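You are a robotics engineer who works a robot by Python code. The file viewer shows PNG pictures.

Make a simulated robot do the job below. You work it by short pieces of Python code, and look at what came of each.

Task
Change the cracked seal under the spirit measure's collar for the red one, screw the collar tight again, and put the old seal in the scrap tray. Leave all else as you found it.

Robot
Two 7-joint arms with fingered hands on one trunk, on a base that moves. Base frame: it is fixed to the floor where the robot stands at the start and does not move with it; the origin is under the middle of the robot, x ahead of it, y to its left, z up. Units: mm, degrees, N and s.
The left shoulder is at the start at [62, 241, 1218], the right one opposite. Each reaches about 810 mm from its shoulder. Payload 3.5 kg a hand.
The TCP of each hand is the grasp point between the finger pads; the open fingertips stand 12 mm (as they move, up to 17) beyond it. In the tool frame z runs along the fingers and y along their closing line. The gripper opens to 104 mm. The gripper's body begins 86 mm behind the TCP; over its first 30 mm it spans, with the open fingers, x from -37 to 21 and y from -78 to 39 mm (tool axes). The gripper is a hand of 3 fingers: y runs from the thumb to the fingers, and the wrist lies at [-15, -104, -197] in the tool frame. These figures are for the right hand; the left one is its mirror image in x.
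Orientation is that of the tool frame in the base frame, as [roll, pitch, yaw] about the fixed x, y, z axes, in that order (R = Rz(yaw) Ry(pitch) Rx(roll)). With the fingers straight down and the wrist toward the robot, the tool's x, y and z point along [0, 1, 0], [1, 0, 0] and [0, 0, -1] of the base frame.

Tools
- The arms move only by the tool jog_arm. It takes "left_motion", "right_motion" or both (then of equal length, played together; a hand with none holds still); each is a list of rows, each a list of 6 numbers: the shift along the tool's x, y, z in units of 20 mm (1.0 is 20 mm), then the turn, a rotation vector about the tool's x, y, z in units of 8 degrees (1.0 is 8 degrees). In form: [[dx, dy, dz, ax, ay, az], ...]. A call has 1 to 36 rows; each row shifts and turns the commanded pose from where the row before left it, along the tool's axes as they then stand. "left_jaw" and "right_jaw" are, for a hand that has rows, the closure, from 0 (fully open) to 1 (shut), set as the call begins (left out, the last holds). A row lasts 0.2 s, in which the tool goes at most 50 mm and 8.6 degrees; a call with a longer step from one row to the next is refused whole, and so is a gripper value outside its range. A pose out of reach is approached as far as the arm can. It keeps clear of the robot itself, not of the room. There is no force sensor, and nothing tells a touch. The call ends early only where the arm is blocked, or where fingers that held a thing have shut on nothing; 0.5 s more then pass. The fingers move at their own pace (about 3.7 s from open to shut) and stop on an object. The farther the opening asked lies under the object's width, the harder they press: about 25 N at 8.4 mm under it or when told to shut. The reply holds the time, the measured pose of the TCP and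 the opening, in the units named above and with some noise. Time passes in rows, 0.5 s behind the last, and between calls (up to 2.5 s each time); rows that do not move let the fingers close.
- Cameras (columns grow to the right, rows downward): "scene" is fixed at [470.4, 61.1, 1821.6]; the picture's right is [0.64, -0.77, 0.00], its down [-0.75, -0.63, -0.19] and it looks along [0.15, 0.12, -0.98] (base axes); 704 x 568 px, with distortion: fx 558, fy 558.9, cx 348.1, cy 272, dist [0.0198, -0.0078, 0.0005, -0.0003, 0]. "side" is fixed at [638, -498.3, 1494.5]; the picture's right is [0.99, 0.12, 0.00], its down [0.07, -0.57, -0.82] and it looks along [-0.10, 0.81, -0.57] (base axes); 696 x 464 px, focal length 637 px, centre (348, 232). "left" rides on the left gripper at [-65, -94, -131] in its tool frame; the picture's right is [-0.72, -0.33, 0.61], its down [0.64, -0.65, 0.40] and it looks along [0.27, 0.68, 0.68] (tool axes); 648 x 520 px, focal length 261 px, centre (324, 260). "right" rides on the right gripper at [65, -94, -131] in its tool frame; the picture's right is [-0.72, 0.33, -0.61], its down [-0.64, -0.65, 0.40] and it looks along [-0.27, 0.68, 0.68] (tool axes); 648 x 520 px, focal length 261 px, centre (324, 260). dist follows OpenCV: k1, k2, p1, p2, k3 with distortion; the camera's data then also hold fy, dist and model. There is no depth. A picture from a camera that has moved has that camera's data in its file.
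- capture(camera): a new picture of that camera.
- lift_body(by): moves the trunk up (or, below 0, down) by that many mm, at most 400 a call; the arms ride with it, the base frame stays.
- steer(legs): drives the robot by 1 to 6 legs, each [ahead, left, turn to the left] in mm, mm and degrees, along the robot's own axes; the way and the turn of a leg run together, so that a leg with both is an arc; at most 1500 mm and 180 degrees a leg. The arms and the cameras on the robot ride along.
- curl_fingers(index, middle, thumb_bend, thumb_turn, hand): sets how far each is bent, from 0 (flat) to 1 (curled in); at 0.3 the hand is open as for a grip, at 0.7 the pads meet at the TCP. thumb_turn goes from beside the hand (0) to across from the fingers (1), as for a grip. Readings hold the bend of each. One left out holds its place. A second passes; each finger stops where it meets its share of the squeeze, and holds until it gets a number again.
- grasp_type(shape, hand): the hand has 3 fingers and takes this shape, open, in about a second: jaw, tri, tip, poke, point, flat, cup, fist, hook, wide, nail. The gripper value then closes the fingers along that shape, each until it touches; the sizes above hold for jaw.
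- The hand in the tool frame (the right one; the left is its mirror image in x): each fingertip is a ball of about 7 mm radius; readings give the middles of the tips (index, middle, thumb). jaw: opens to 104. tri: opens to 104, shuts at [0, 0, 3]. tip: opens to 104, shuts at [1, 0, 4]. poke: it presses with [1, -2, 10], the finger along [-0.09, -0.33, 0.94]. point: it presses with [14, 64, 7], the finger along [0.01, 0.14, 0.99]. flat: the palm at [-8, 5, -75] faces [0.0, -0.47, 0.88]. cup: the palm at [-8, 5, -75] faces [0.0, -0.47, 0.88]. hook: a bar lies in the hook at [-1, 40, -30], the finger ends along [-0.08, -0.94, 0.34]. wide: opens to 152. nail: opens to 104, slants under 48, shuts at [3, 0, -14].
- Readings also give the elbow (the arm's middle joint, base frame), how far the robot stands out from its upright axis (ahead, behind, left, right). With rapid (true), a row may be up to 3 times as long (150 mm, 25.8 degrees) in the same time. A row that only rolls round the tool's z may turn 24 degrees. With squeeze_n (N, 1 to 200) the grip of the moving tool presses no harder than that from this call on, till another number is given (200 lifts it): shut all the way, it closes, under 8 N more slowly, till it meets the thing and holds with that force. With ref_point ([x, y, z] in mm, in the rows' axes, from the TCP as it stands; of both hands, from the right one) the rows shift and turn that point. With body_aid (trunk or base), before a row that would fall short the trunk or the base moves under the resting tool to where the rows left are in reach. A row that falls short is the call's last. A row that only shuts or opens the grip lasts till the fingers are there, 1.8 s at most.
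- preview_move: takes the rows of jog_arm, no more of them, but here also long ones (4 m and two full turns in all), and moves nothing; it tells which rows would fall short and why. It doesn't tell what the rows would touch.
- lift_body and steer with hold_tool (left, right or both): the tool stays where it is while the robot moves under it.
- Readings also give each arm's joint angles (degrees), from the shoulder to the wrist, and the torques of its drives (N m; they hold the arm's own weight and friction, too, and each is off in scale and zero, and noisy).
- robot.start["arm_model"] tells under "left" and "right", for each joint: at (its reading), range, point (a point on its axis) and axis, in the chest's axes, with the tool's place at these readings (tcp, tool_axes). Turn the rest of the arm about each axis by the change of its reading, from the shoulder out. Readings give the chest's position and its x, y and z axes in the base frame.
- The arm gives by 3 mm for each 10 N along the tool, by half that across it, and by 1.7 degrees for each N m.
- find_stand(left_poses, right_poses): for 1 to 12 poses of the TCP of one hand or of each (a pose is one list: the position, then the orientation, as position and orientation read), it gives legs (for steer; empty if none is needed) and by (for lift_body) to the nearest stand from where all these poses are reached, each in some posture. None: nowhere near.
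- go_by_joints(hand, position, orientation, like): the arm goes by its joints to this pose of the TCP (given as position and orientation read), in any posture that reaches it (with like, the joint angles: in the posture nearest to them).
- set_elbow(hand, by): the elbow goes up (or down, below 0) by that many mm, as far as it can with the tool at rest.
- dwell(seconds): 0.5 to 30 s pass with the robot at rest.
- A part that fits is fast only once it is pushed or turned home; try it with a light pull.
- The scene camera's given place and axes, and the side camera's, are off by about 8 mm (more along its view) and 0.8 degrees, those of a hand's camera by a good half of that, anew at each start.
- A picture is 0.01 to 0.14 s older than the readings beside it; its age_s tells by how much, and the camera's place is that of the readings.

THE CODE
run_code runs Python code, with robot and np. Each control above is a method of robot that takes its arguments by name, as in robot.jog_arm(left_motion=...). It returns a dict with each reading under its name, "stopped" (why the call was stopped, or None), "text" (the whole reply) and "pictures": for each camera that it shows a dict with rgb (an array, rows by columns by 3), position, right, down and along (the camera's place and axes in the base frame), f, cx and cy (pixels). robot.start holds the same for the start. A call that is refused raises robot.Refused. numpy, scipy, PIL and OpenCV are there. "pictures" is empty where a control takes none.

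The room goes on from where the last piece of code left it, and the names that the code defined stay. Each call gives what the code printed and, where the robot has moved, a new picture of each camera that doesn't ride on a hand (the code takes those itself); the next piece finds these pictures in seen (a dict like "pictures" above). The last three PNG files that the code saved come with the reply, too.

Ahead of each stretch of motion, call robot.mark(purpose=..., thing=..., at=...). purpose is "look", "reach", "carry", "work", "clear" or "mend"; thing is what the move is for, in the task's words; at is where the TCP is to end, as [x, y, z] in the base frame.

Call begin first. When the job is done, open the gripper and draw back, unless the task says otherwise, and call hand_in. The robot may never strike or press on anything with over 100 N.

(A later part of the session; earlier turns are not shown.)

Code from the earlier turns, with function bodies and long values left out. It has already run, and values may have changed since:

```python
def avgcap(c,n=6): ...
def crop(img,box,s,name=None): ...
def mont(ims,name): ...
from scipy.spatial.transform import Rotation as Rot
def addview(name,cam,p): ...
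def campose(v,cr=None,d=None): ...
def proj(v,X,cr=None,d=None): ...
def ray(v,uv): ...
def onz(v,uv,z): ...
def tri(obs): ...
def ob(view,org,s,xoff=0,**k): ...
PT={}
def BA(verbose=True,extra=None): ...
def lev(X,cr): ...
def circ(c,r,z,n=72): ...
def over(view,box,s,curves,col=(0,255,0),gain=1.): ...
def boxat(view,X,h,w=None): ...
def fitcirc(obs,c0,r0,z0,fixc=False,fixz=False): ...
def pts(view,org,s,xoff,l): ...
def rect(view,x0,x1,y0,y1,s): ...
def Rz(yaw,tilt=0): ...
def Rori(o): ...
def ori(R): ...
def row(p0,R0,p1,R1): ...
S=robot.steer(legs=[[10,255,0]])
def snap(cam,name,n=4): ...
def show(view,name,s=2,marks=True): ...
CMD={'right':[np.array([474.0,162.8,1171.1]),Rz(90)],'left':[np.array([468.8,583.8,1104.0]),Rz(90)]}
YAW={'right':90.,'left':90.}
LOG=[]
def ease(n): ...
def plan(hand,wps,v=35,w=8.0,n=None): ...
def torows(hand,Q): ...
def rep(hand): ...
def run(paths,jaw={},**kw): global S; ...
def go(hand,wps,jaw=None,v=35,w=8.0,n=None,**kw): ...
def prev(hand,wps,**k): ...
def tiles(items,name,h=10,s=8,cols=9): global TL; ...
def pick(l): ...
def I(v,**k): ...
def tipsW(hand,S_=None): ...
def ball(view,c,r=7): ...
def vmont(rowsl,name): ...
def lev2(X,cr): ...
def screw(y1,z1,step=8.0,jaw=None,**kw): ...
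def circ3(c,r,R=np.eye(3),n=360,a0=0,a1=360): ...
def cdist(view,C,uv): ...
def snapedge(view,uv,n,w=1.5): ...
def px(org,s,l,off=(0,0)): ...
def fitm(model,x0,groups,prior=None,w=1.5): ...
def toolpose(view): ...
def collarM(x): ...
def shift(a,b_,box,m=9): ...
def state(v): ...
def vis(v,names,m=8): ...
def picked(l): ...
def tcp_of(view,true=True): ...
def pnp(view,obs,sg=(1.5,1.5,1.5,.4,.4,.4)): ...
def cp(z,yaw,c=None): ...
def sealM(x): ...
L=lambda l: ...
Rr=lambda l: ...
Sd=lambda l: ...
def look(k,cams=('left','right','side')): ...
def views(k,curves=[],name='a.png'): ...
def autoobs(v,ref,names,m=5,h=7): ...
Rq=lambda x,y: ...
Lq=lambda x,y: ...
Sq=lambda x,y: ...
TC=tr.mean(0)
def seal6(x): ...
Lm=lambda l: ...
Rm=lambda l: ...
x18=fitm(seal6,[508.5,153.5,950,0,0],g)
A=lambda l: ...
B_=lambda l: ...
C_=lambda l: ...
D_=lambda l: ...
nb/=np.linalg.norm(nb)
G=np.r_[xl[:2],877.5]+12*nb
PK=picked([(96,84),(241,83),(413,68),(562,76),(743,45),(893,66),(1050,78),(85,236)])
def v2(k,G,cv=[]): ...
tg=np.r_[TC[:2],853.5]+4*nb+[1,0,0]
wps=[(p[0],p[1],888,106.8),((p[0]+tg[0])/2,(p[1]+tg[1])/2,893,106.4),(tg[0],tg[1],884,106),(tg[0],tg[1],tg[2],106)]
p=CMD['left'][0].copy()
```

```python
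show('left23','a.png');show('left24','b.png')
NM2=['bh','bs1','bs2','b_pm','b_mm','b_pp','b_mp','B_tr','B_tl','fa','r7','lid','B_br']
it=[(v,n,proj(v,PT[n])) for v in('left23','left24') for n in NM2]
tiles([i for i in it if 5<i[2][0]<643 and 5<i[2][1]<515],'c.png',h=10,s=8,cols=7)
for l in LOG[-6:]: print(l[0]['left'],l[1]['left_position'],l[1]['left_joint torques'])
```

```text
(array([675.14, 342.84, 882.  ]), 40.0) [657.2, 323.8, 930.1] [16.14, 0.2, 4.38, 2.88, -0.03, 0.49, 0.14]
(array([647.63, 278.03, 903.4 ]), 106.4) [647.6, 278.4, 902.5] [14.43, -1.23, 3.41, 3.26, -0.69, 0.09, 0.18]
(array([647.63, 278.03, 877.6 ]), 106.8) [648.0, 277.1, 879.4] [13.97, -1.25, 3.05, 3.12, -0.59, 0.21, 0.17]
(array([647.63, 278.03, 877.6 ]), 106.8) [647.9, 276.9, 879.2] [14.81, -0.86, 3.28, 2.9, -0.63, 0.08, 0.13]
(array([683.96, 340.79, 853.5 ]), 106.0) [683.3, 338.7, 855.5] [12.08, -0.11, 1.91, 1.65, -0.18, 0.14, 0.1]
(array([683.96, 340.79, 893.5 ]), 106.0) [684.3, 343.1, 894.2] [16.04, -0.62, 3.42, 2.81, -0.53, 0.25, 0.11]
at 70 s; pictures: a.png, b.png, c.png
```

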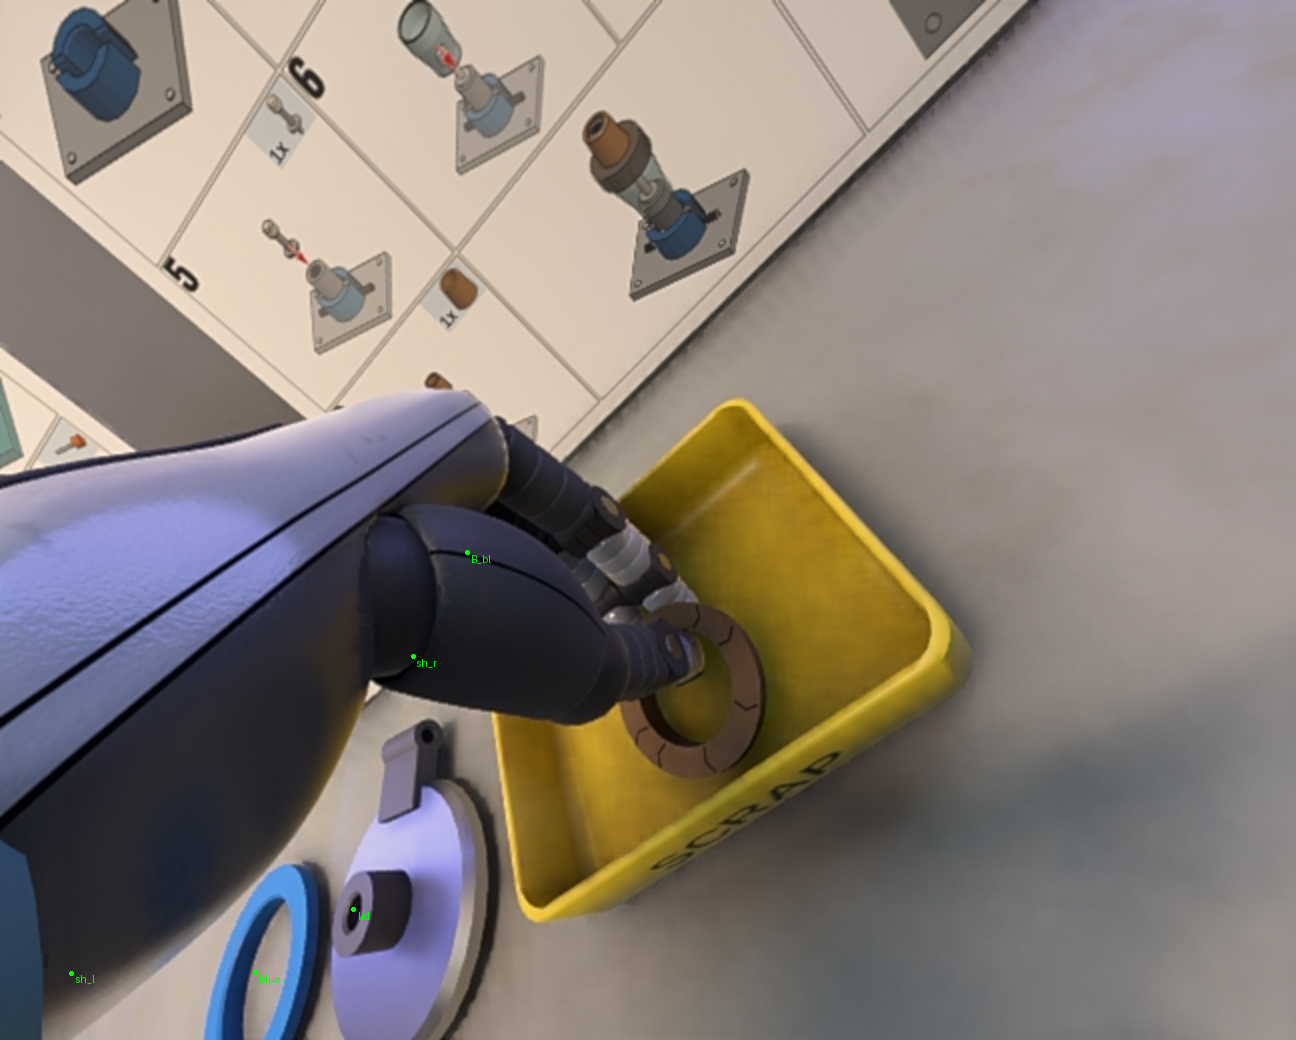

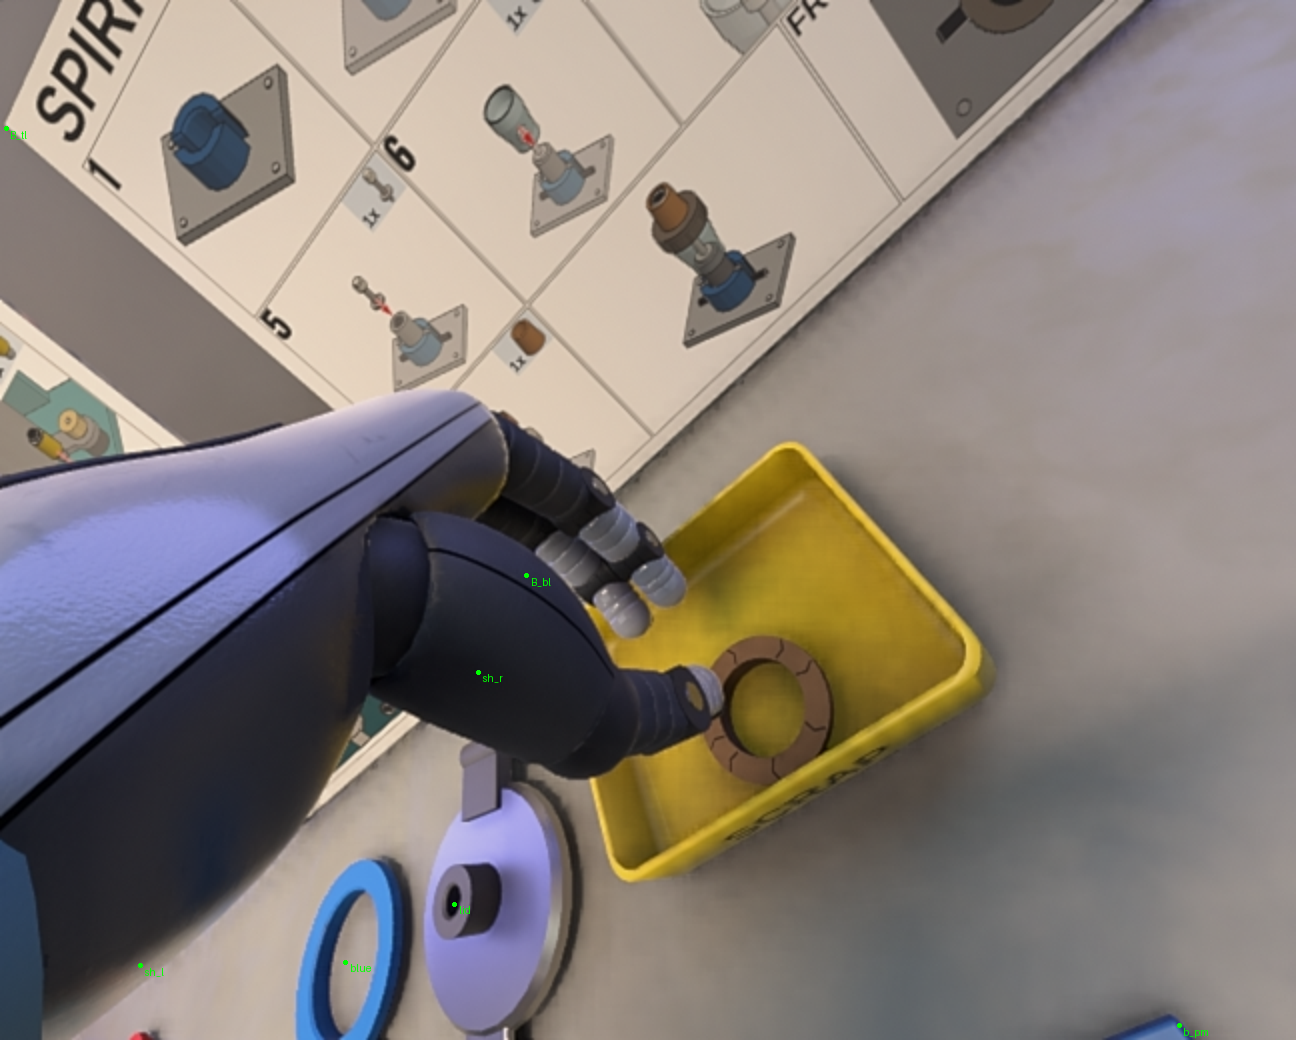

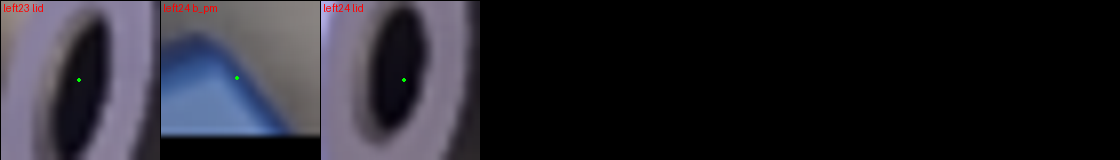

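```python
def inhand(view,g,x0,tilt=20):
    x=fitm(seal6,x0,g,prior=[50,50,50,tilt,tilt]);p,R=tcp_of(view);n=Rot.from_rotvec(np.radians([x[3],x[4],0])).as_matrix()[:,2]
    print('   ',view,'in tool',R.T@(x[:3]-p),'normal',R.T@n,'tcp',p);return x
Lv=lambda l:px((270,256),6,l)
g=[('left24','out',Lv([(680,371),(790,412),(855,500),(870,600),(845,700),(530,455),(600,388),(510,700),(570,780),(650,820)])),('left24','in',Lv([(665,438),(745,475),(792,570),(770,680),(690,737),(600,705),(560,510),(610,455)]))]
x24=inhand('left24',g,[667,338,848,0,0],0.3)
g=[('left23','out',Lv([(430,269),(540,300),(625,395),(665,540),(630,690),(540,778),(440,798),(330,750),(255,630)])),('left23','in',Lv([(480,368),(545,430),(576,540),(550,650),(470,704),(380,685),(315,610)]))]
x23=inhand('left23',g,[667,336,855,0,0])
g=[('left18','out',Lm([(948,490),(965,390),(1170,216),(1260,250),(1322,350),(1328,470),(1285,570)])),('left18','in',Lm([(1004,460),(1050,345),(1160,287),(1240,335),(1257,440),(1205,555),(1120,598),(1030,555)]))]
_=inhand('left18',g,x18,0.3)
print('lowest at 23',circ3(x23[:3]-8*Rot.from_rotvec(np.radians([x23[3],x23[4],0])).as_matrix()[:,2],21,Rot.from_rotvec(np.radians([x23[3],x23[4],0])).as_matrix())[:,2].min())
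cv=[c[::6] for c in seal6(x24).values()];cv3=[c[::6] for c in seal6(x23).values()]
mont([over('side24',boxat('side24',x24[:3],30),12,cv),over('side23',boxat('side23',x24[:3],30),12,cv3)],'a.png')
```

```text
fit [667.05 337.11 848.62   0.01  -0.05] sd [0.15 0.23 0.51 0.29 0.29] rms px 0.17
    left24 in tool [ -1.25 -20.08  44.38] normal [ 0. -0. -1.] tcp [686.14 343.71 892.96]
fit [664.58 335.42 854.15  -2.11 -12.97] sd [0.23 0.45 0.87 0.79 1.16] rms px 0.27
    left23 in tool [  1.52 -19.96   1.43] normal [ 0.09 -0.21 -0.97] tcp [684.2  339.39 855.55]
fit [508.97 153.29 950.33  -0.65  -1.39] sd [0.37 0.13 0.5  0.29 0.28] rms px 0.33
    left18 in tool [ 1.03 -4.41  6.78] normal [ 0.   -0.02 -1.  ] tcp [512.76 150.82 957.12]
lowest at 23 841.5898217837364
at 70 s; pictures: a.png
```

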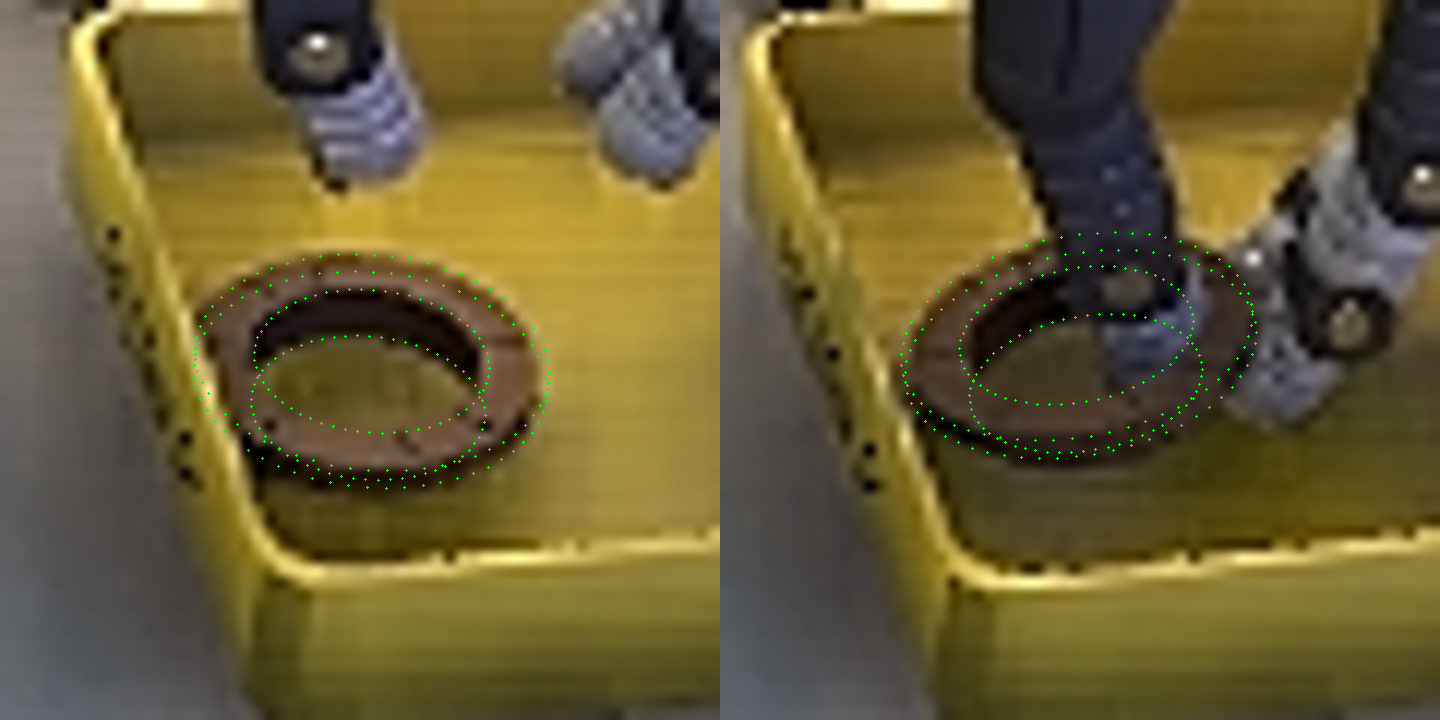

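```python
RED=np.array([562.0,846.5,844.6])
p=CMD['left'][0].copy()
wps=[(668,395,925,106),(580,780,925,106),(RED[0]+1.5,RED[1],880,106)]
prev('left',wps+[(RED[0]+1.5,RED[1],849,106)],v=45)
robot.mark(purpose='reach',thing='red seal',at=[563,846,850])
go('left',wps,jaw=0.4,v=45)
RFIX=None
look(25,('left','side','scene'))
show('left25','a.png')
vmont([[over('left25',(270,256,430,396),6,[],gain=1.2),over('side25',boxat('side25',RED+[0,0,15],30),14,[])]],'b.png');print(boxat('side25',RED+[0,0,15],30))
```

```text
every row is in reach
left fingertips at the last pose, as now bent (base frame): [[585.0, 845.0, 843.0], [579.0, 861.0, 843.0], [547.0, 841.0, 844.0]]
left t 73.1 cmd [563.5 846.5 880. ] 106.0 meas [565.6, 845.8, 877.7] [-179.7, 0.1, 105.8] err [ 2.1 -0.7 -2.3] gap 62.5 stopped None
   tips [[-6.2, 38.1, 4.4], [11.1, 38.0, 3.7], [0.2, -39.7, 2.5]] bend [0.46, 0.46, 0.46, 1.0] 
   q [56.2, 63.9, -53.8, 56.9, 72.9, -43.4, 6.3] tau [9.69, 8.98, 4.55, 1.77, -0.16, 0.5, 0.17] chest [51.8, 250.7, 1219.3]
(357, 92, 417, 152)
at 73 s; pictures: scene, side, a.png, b.png
```

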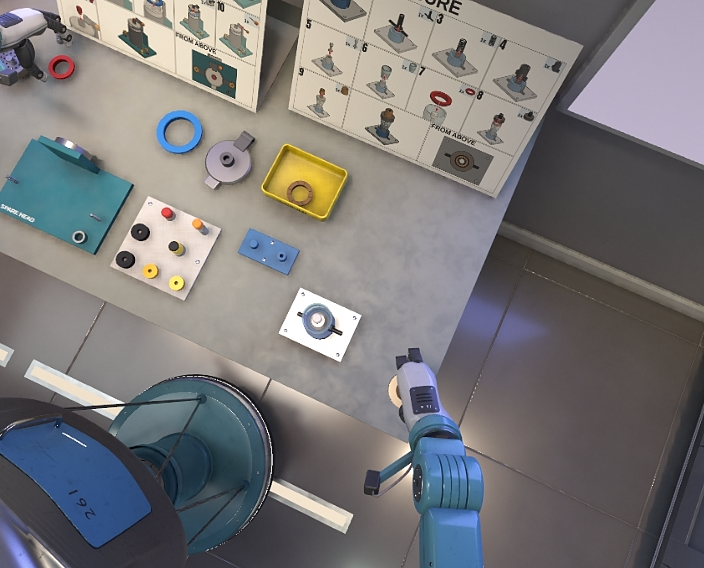

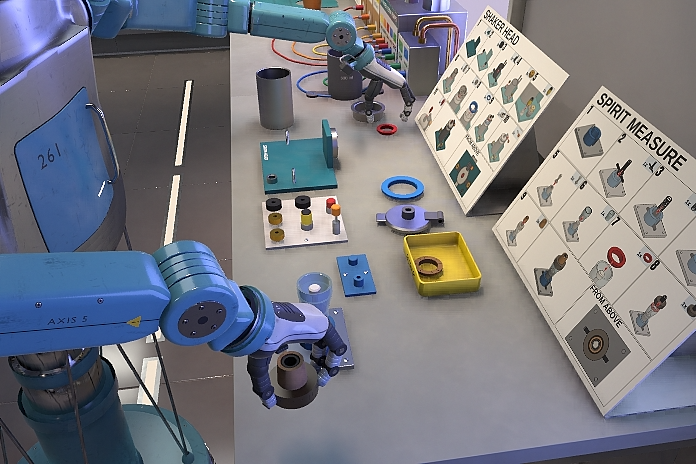

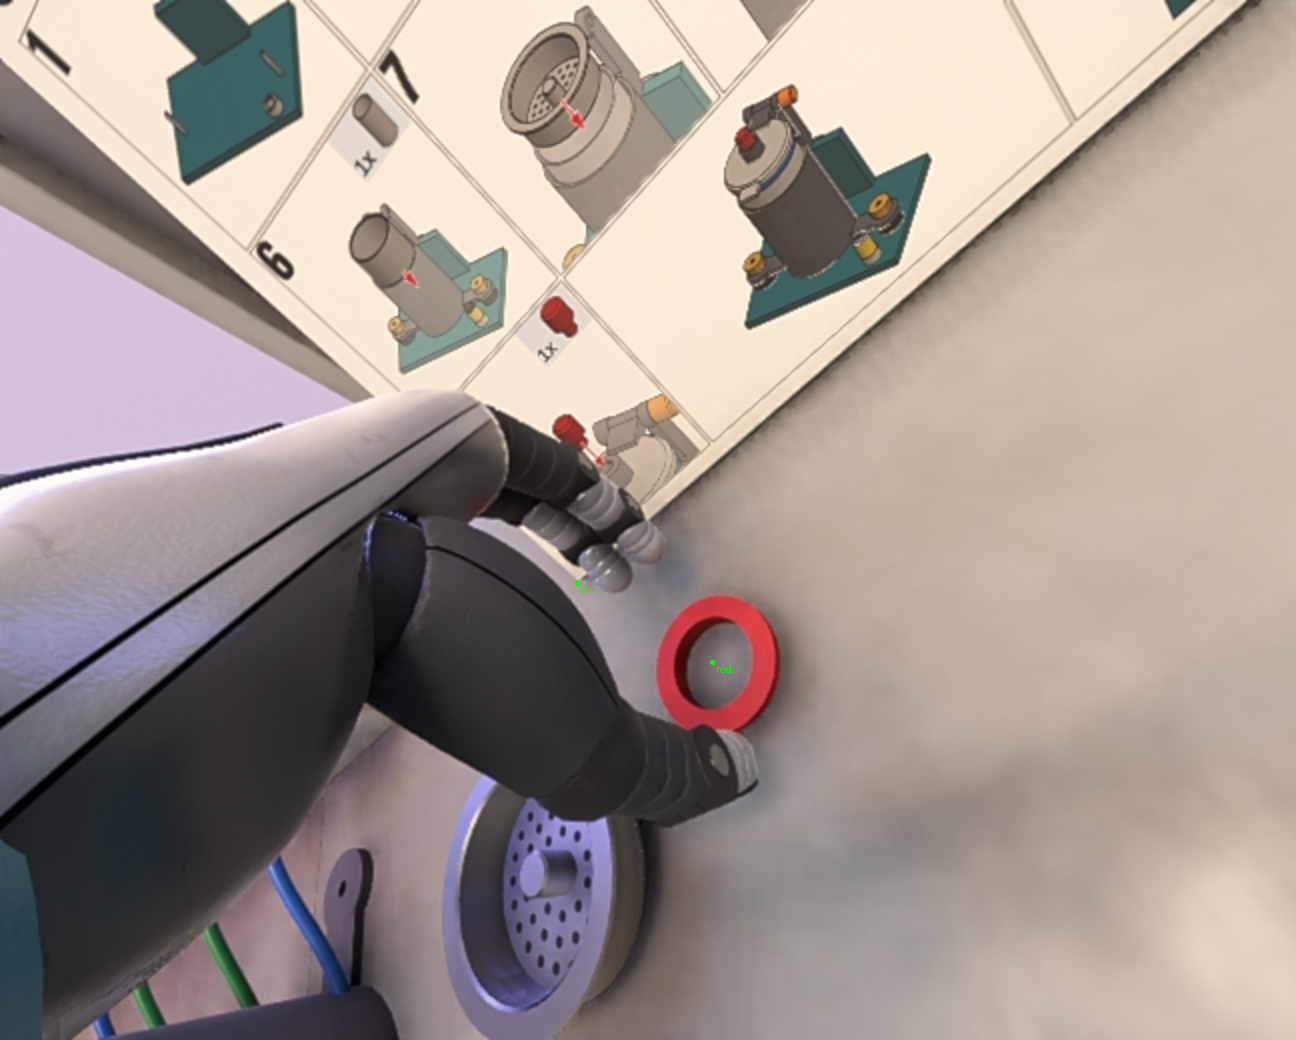

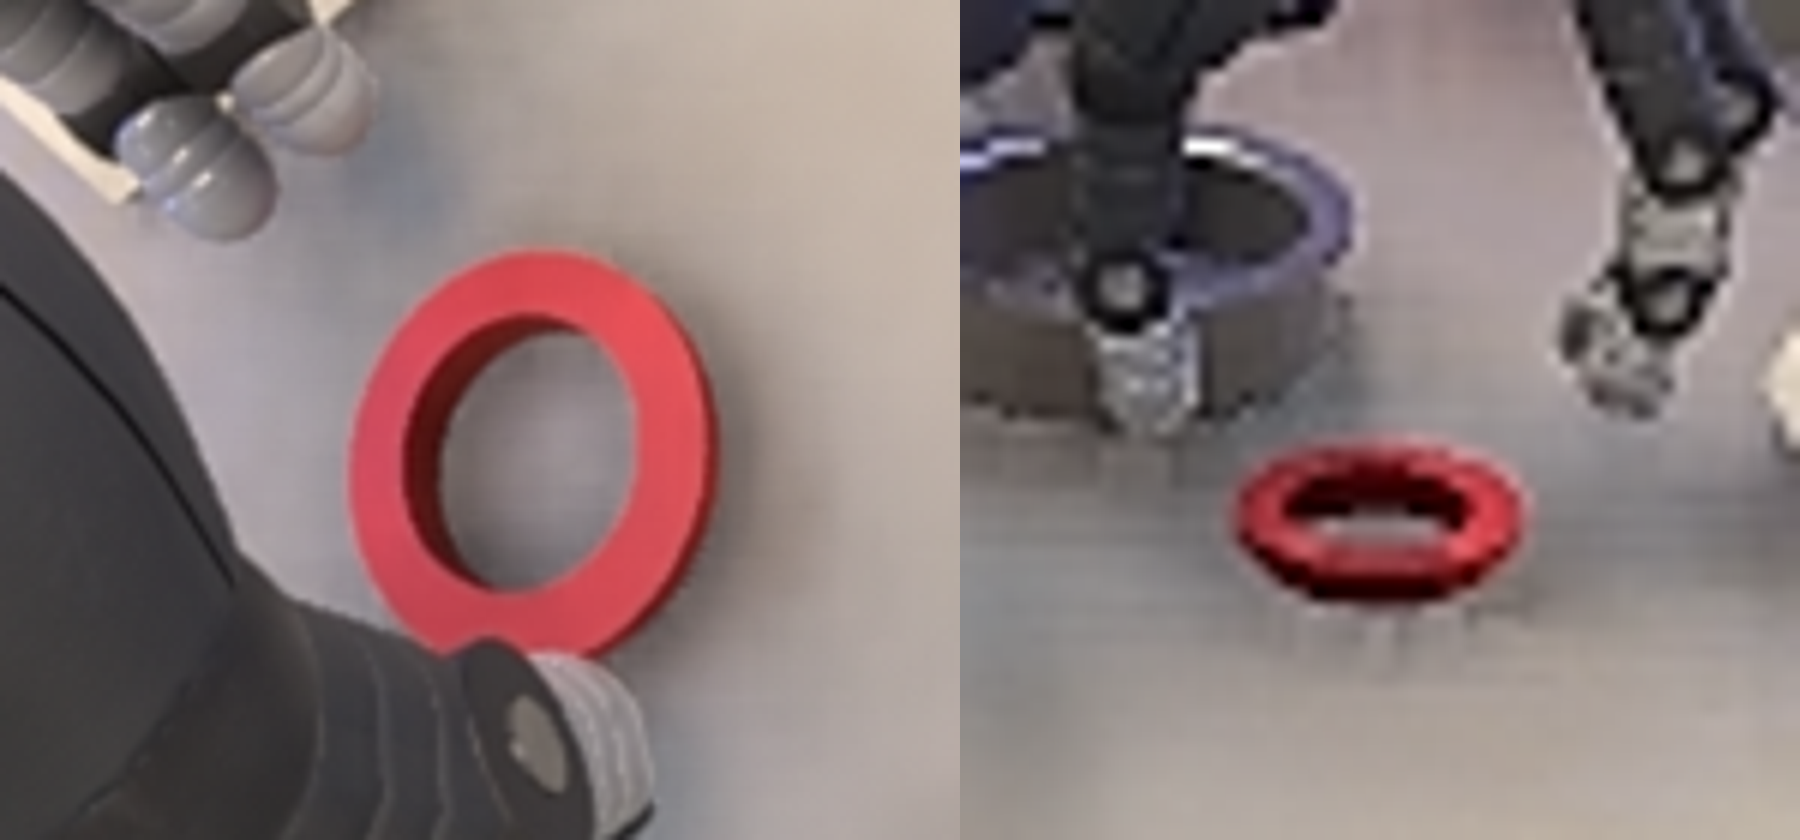

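```python
g=[('left25','out',Lv([(349,470),(380,355),(450,275),(545,249),(640,285),(370,570),(420,645)])),('left25','outb',Lv([(720,440),(700,550),(640,635),(706,360)])),('left25','in',Lv([(402,460),(440,360),(530,313),(610,350),(637,440),(605,545),(520,592),(435,555)])),('left25','inb',Lv([(440,470),(470,380),(460,555)]))]
x25=inhand('left25',g,[562,846,845,0,0],0.3)
xs=fitm(sealM,list(x25[:3])+[24.1,16,3,8,20,24],g,prior=[9,9,9,.01,2,2,2,1,1])
cv=[c[::6] for c in seal6(x25).values()]
vmont([[over('left25',(270,256,430,396),6,cv,gain=1.2),over('side25',boxat('side25',RED+[0,0,15],30),14,cv+[ball('side25',t) for t in tipsW('left')])]],'b.png')
```

```text
fit [562.15 847.23 845.26  -0.12   0.08] sd [0.23 0.28 0.54 0.31 0.28] rms px 0.19
    left25 in tool [ 2.78 -2.74 32.47] normal [-0. -0. -1.] tcp [565.6  845.4  877.72]
fit [562.32 847.48 844.95  24.1   15.96   3.43   8.41  20.    24.  ] sd [0.41 0.5  0.87 0.01 0.13 0.52 0.38 1.   1.  ] rms px 0.16
at 73 s; pictures: b.png
```

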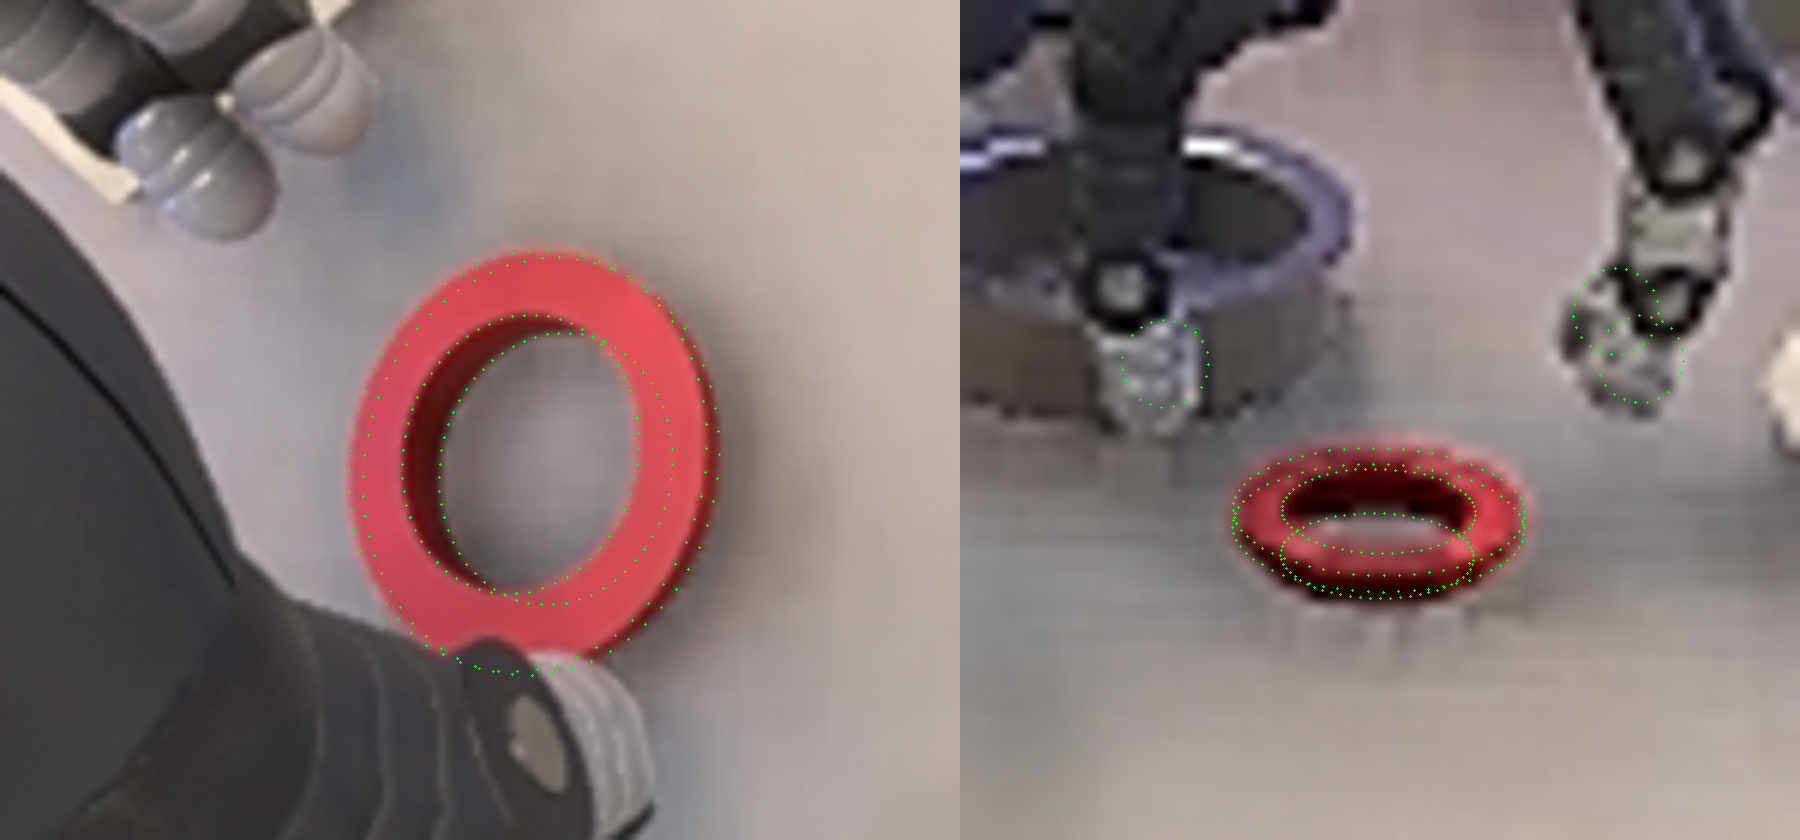

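```python
p=CMD['left'][0]+Rz(106)@np.array([1.6,0.8,27.0])
go('left',[list(p)+[106]],v=13)
look(26,('left','side'))
def autoseal(view,x0,tilt=20,arcs=None,w=2.5):
    """edge fit started from a guess, with arcs given in tool-frame degrees"""
    p,R=tcp_of(view);x=np.array(x0,float)
    arcs=arcs or {'out':list(range(-20,50,10))+list(range(120,150,10)),'outb':list(range(170,245,10)),'in':list(range(-30,130,12))+list(range(160,260,12))}
    for ww in (w,1.2):
        Rr_=Rot.from_rotvec(np.radians([x[3],x[4],0])).as_matrix();g=[]
        for k,aa in arcs.items():
            r,dz={'out':(24.1,0),'outb':(24.1,3),'in':(16,0),'inb':(16,8.1)}[k];a=np.radians(aa)
            d=np.stack([np.cos(a),np.sin(a),0*a],1)@R.T;d[:,2]=0
            g.append((view,k,proj(view,x[:3]-Rr_[:,2]*dz+r*d@Rr_.T)))
        x=fitm(seal6,np.r_[x[:3],0,0],g,prior=[50,50,50,tilt,tilt],w=ww)
    n=Rot.from_rotvec(np.radians([x[3],x[4],0])).as_matrix()[:,2]
    print('   ',view,'in tool',R.T@(x[:3]-p),'tilt deg (tool x,y)',np.degrees((R.T@n)[:2]),'tcp',p);return x
def guess(view,t):
    p,R=tcp_of(view);return np.r_[p+R@np.array(t),0,0]
x26=autoseal('left26',guess('left26',[1.2,-3.5,5.6]),0.3)
vmont([[over('left26',(270,256,430,396),6,[c[::6] for c in seal6(x26).values()],gain=1.2),over('side26',boxat('side26',RED+[0,0,15],30),14,[])]],'b.png')
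```

```text
left t 74.4 cmd [563.83 848.26 853.  ] 106.0 meas [565.2, 846.8, 850.7] [-180.0, 0.0, 105.8] err [ 1.37 -1.46 -2.3 ] gap 62.5 stopped None
   tips [[-6.2, 38.1, 4.4], [11.1, 38.0, 3.7], [0.2, -39.7, 2.5]] bend [0.46, 0.47, 0.46, 1.0] 
   q [54.4, 61.2, -53.5, 52.4, 73.9, -40.0, 3.4] tau [8.81, 7.63, 3.4, 0.99, -0.19, 0.12, 0.1] chest [51.1, 251.6, 1219.0]
fit [564.37 847.83 844.37  -0.07   0.08] sd [0.32 0.35 0.51 0.28 0.3 ] rms px 1.02
fit [564.37 847.67 844.31   0.01  -0.15] sd [0.22 0.24 0.38 0.26 0.3 ] rms px 0.38
    left26 in tool [ 0.61 -2.28  7.2 ] tilt deg (tool x,y) [ 0.11 -0.01] tcp [566.71 847.69 851.51]
at 74 s; pictures: scene, side, b.png
```

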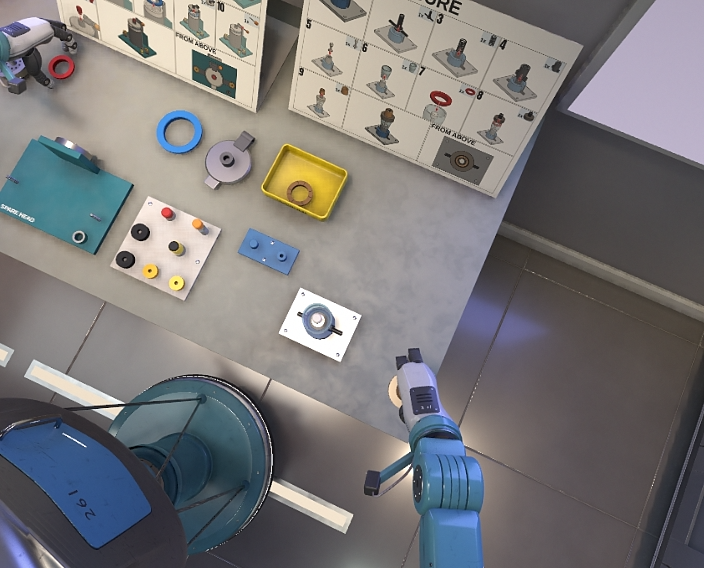

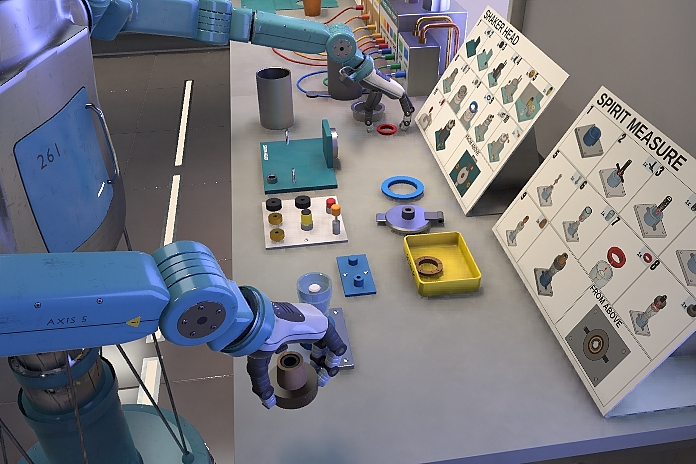

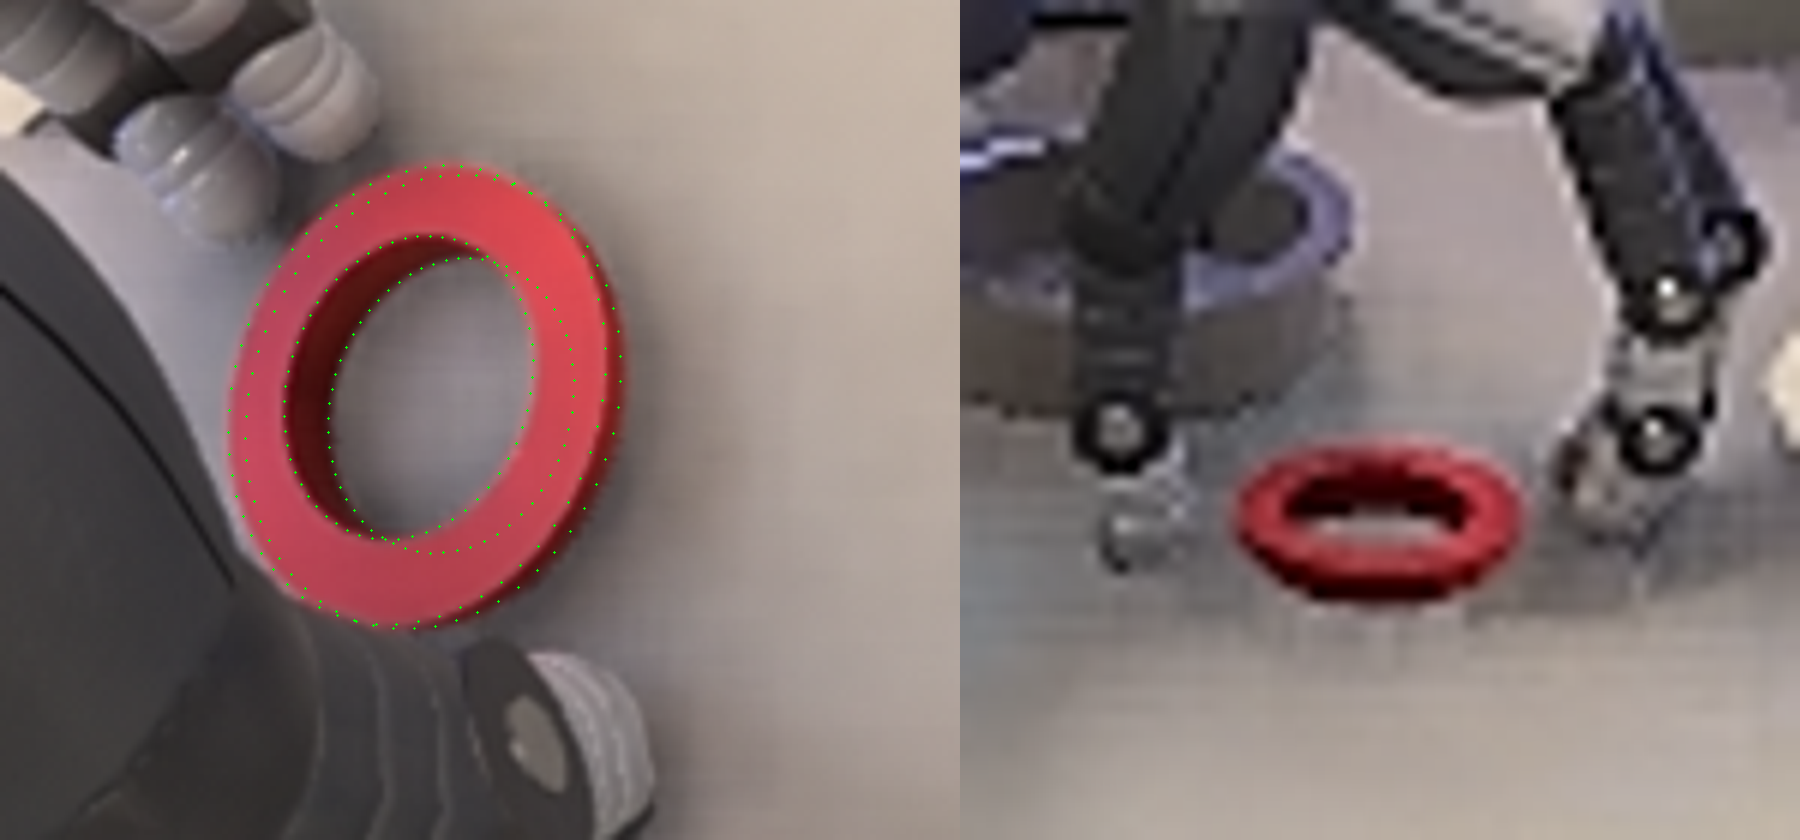

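```python
TILT={'left':0.,'right':0.}
def torows(hand,Q):
    p,R=CMD[hand];rows=[]
    for q in Q:
        R1=Rz(q[3],TILT[hand]);rows.append([round(float(x),6) for x in row(p,R,q[:3],R1)]);p,R=np.array(q[:3]),R1
    return rows
def run(paths,jaw={},**kw):
    global S
    a=dict(kw)
    for h,Q in paths.items():
        a[h+'_motion']=torows(h,Q)
        if h in jaw: a[h+'_jaw']=jaw[h]
    S=robot.jog_arm(**a)
    for h,Q in paths.items():
        CMD[h]=[np.array(Q[-1][:3],float),Rz(Q[-1][3],TILT[h])];YAW[h]=float(Q[-1][3]);rep(h)
    LOG.append(({h:(CMD[h][0].copy(),YAW[h]) for h in CMD},{k:v for k,v in S.items() if k!='pictures'}))
    if S['stopped']: raise RuntimeError(S['stopped'])
p=CMD['left'][0].copy()+Rz(106)@np.array([-0.4,0.8,0])
run({'left':np.array([list(p+[0,0,0.9])+[106]]*10)},{'left':1.0},squeeze_n=2)
look(27,('left','side'))
x27=autoseal('left27',guess('left27',[1.0,-3.5,7]),0.3)
vmont([[over('left27',(270,256,430,396),6,[c[::6] for c in seal6(x27).values()],gain=1.2),over('left18',(270,256,430,396),6,[],gain=1.2)]],'b.png')
```

```text
left t 76.4 cmd [564.71 848.09 853.9 ] 106.0 meas [566.0, 846.3, 852.1] [-179.7, 0.0, 105.8] err [ 1.29 -1.79 -1.8 ] gap 42.6 stopped None
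   tips [[-5.9, 26.5, 3.3], [10.5, 25.8, 4.0], [-0.1, -31.3, 2.7]] bend [0.55, 0.56, 0.53, 1.0] 
   q [54.6, 61.1, -53.5, 52.4, 73.7, -40.4, 3.5] tau [9.87, 8.4, 4.1, 1.59, -0.02, 0.37, 0.13] chest [51.4, 251.9, 1218.9]
fit [564.33 847.5  844.66  -0.7   -0.15] sd [0.34 0.38 0.63 0.56 0.3 ] rms px 0.68
fit [564.01 847.1  845.21  -1.07  -0.22] sd [0.31 0.33 0.57 0.53 0.33] rms px 0.36
    left27 in tool [ 1.13 -3.73  6.5 ] tilt deg (tool x,y) [ 1.05 -0.02] tcp [567.92 847.03 851.7 ]
at 76 s; pictures: scene, side, b.png
```

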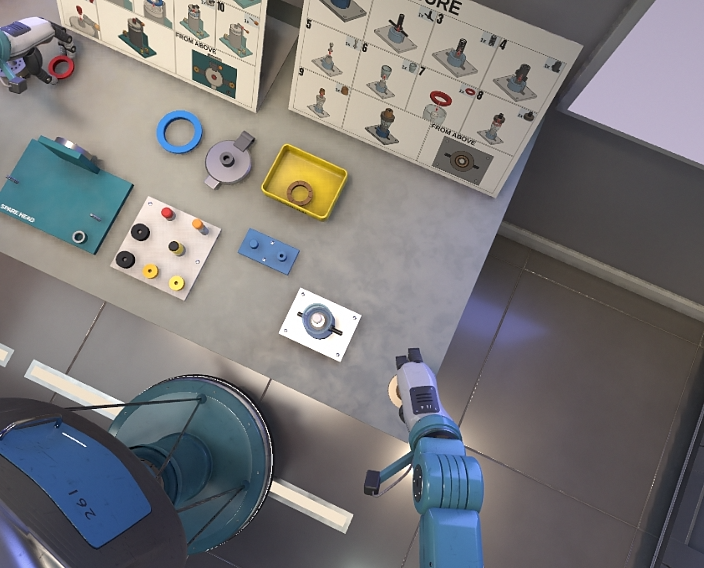

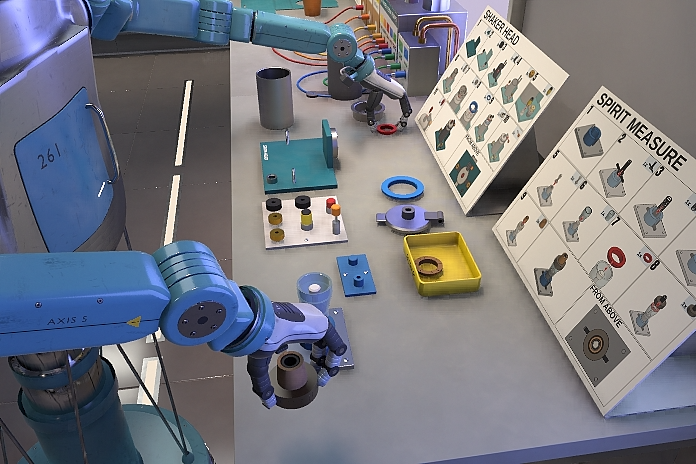

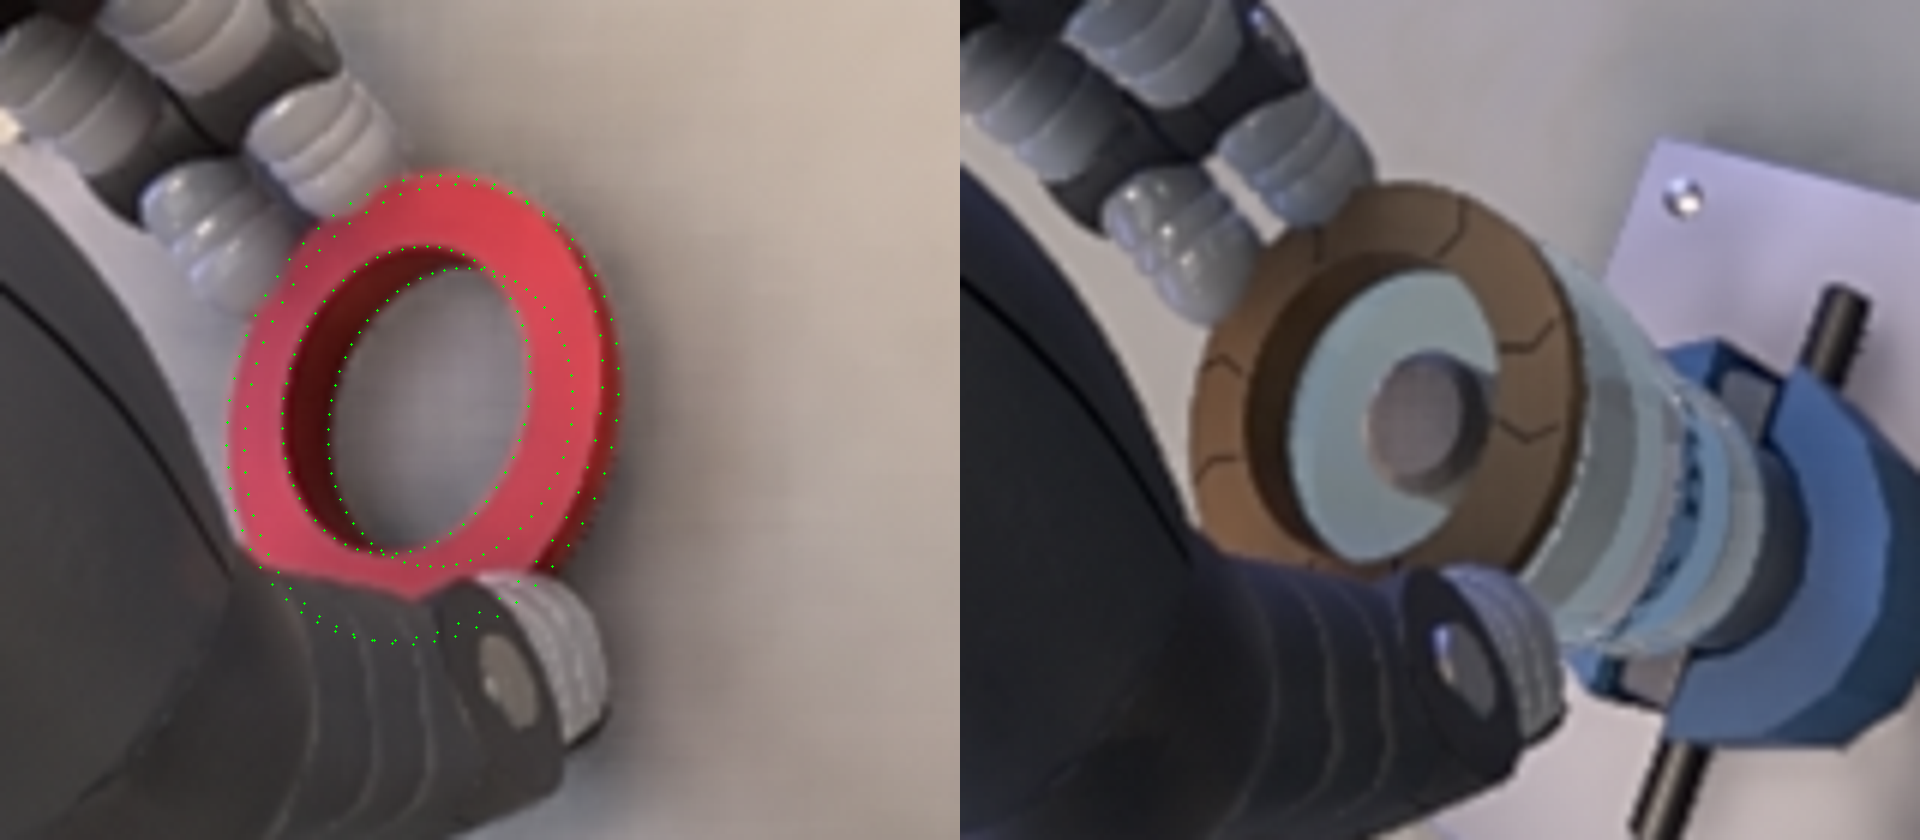

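```python
p=CMD['left'][0].copy();PRED=p.copy()
TILT['left']=-0.8
run({'left':np.array([list(p+[0,0,dz])+[106] for dz in (-2,-4.2)])})
look(28,('left','side'))
x28=autoseal('left28',guess('left28',[1.1,-3.7,5.3]),3)
robot.mark(purpose='carry',thing='red seal',at=[514,152,956])
run({'left':np.array([list(p+[0,0,dz])+[106] for dz in (-1,3,8)])})
look(29,('left','side'))
x29=autoseal('left29',guess('left29',[1.1,-3.7,6]),3)
vmont([[over('left%d'%k,(295,270,385,385),7,[],gain=1.2) for k in (27,28,29)],[over('side%d'%k,boxat('side26',RED+[0,0,10],20,26),12,[]) for k in (27,28,29)]],'b.png')
```

```text
left t 76.9 cmd [564.71 848.09 849.7 ] 106.0 meas [566.3, 846.3, 851.8] [179.5, 0.3, 105.8] err [ 1.59 -1.79  2.1 ] gap 42.5 stopped None
   tips [[-5.9, 26.5, 3.3], [10.5, 25.8, 4.0], [-0.1, -31.3, 2.7]] bend [0.55, 0.56, 0.52, 1.0] 
   q [54.0, 61.3, -53.3, 52.7, 73.9, -39.4, 3.6] tau [8.07, 7.2, 2.97, 0.92, -0.12, 0.01, 0.05] chest [50.9, 251.5, 1219.0]
fit [564.41 848.48 843.74  -1.25   0.3 ] sd [0.51 0.47 0.72 0.67 1.18] rms px 0.86
fit [564.32 848.44 843.81  -1.68  -0.06] sd [0.44 0.42 0.67 0.6  0.94] rms px 0.54
    left28 in tool [ 1.71 -2.76  7.29] tilt deg (tool x,y) [1.33 1.  ] tcp [567.37 847.58 851.14]
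left t 77.8 cmd [564.71 848.09 861.9 ] 106.0 meas [567.3, 847.8, 860.7] [179.2, 0.0, 105.8] err [ 2.59 -0.29 -1.2 ] gap 42.5 stopped None
   tips [[-5.9, 26.5, 3.3], [10.5, 25.8, 4.0], [-0.1, -31.3, 2.7]] bend [0.55, 0.55, 0.52, 1.0] 
   q [54.2, 62.4, -53.1, 54.6, 73.1, -40.1, 4.9] tau [10.25, 8.95, 4.59, 1.72, -0.03, 0.37, 0.11] chest [51.5, 251.9, 1218.9]
fit [562.53 848.68 853.53  -3.7   -1.52] sd [0.36 0.37 0.61 0.49 0.52] rms px 0.76
fit [562.2  848.28 854.02  -3.98  -1.92] sd [0.33 0.33 0.55 0.46 0.55] rms px 0.26
    left29 in tool [ 0.87 -4.14  5.84] tilt deg (tool x,y) [4.3  0.14] tcp [566.33 848.56 859.92]
at 78 s; pictures: scene, side, b.png
```

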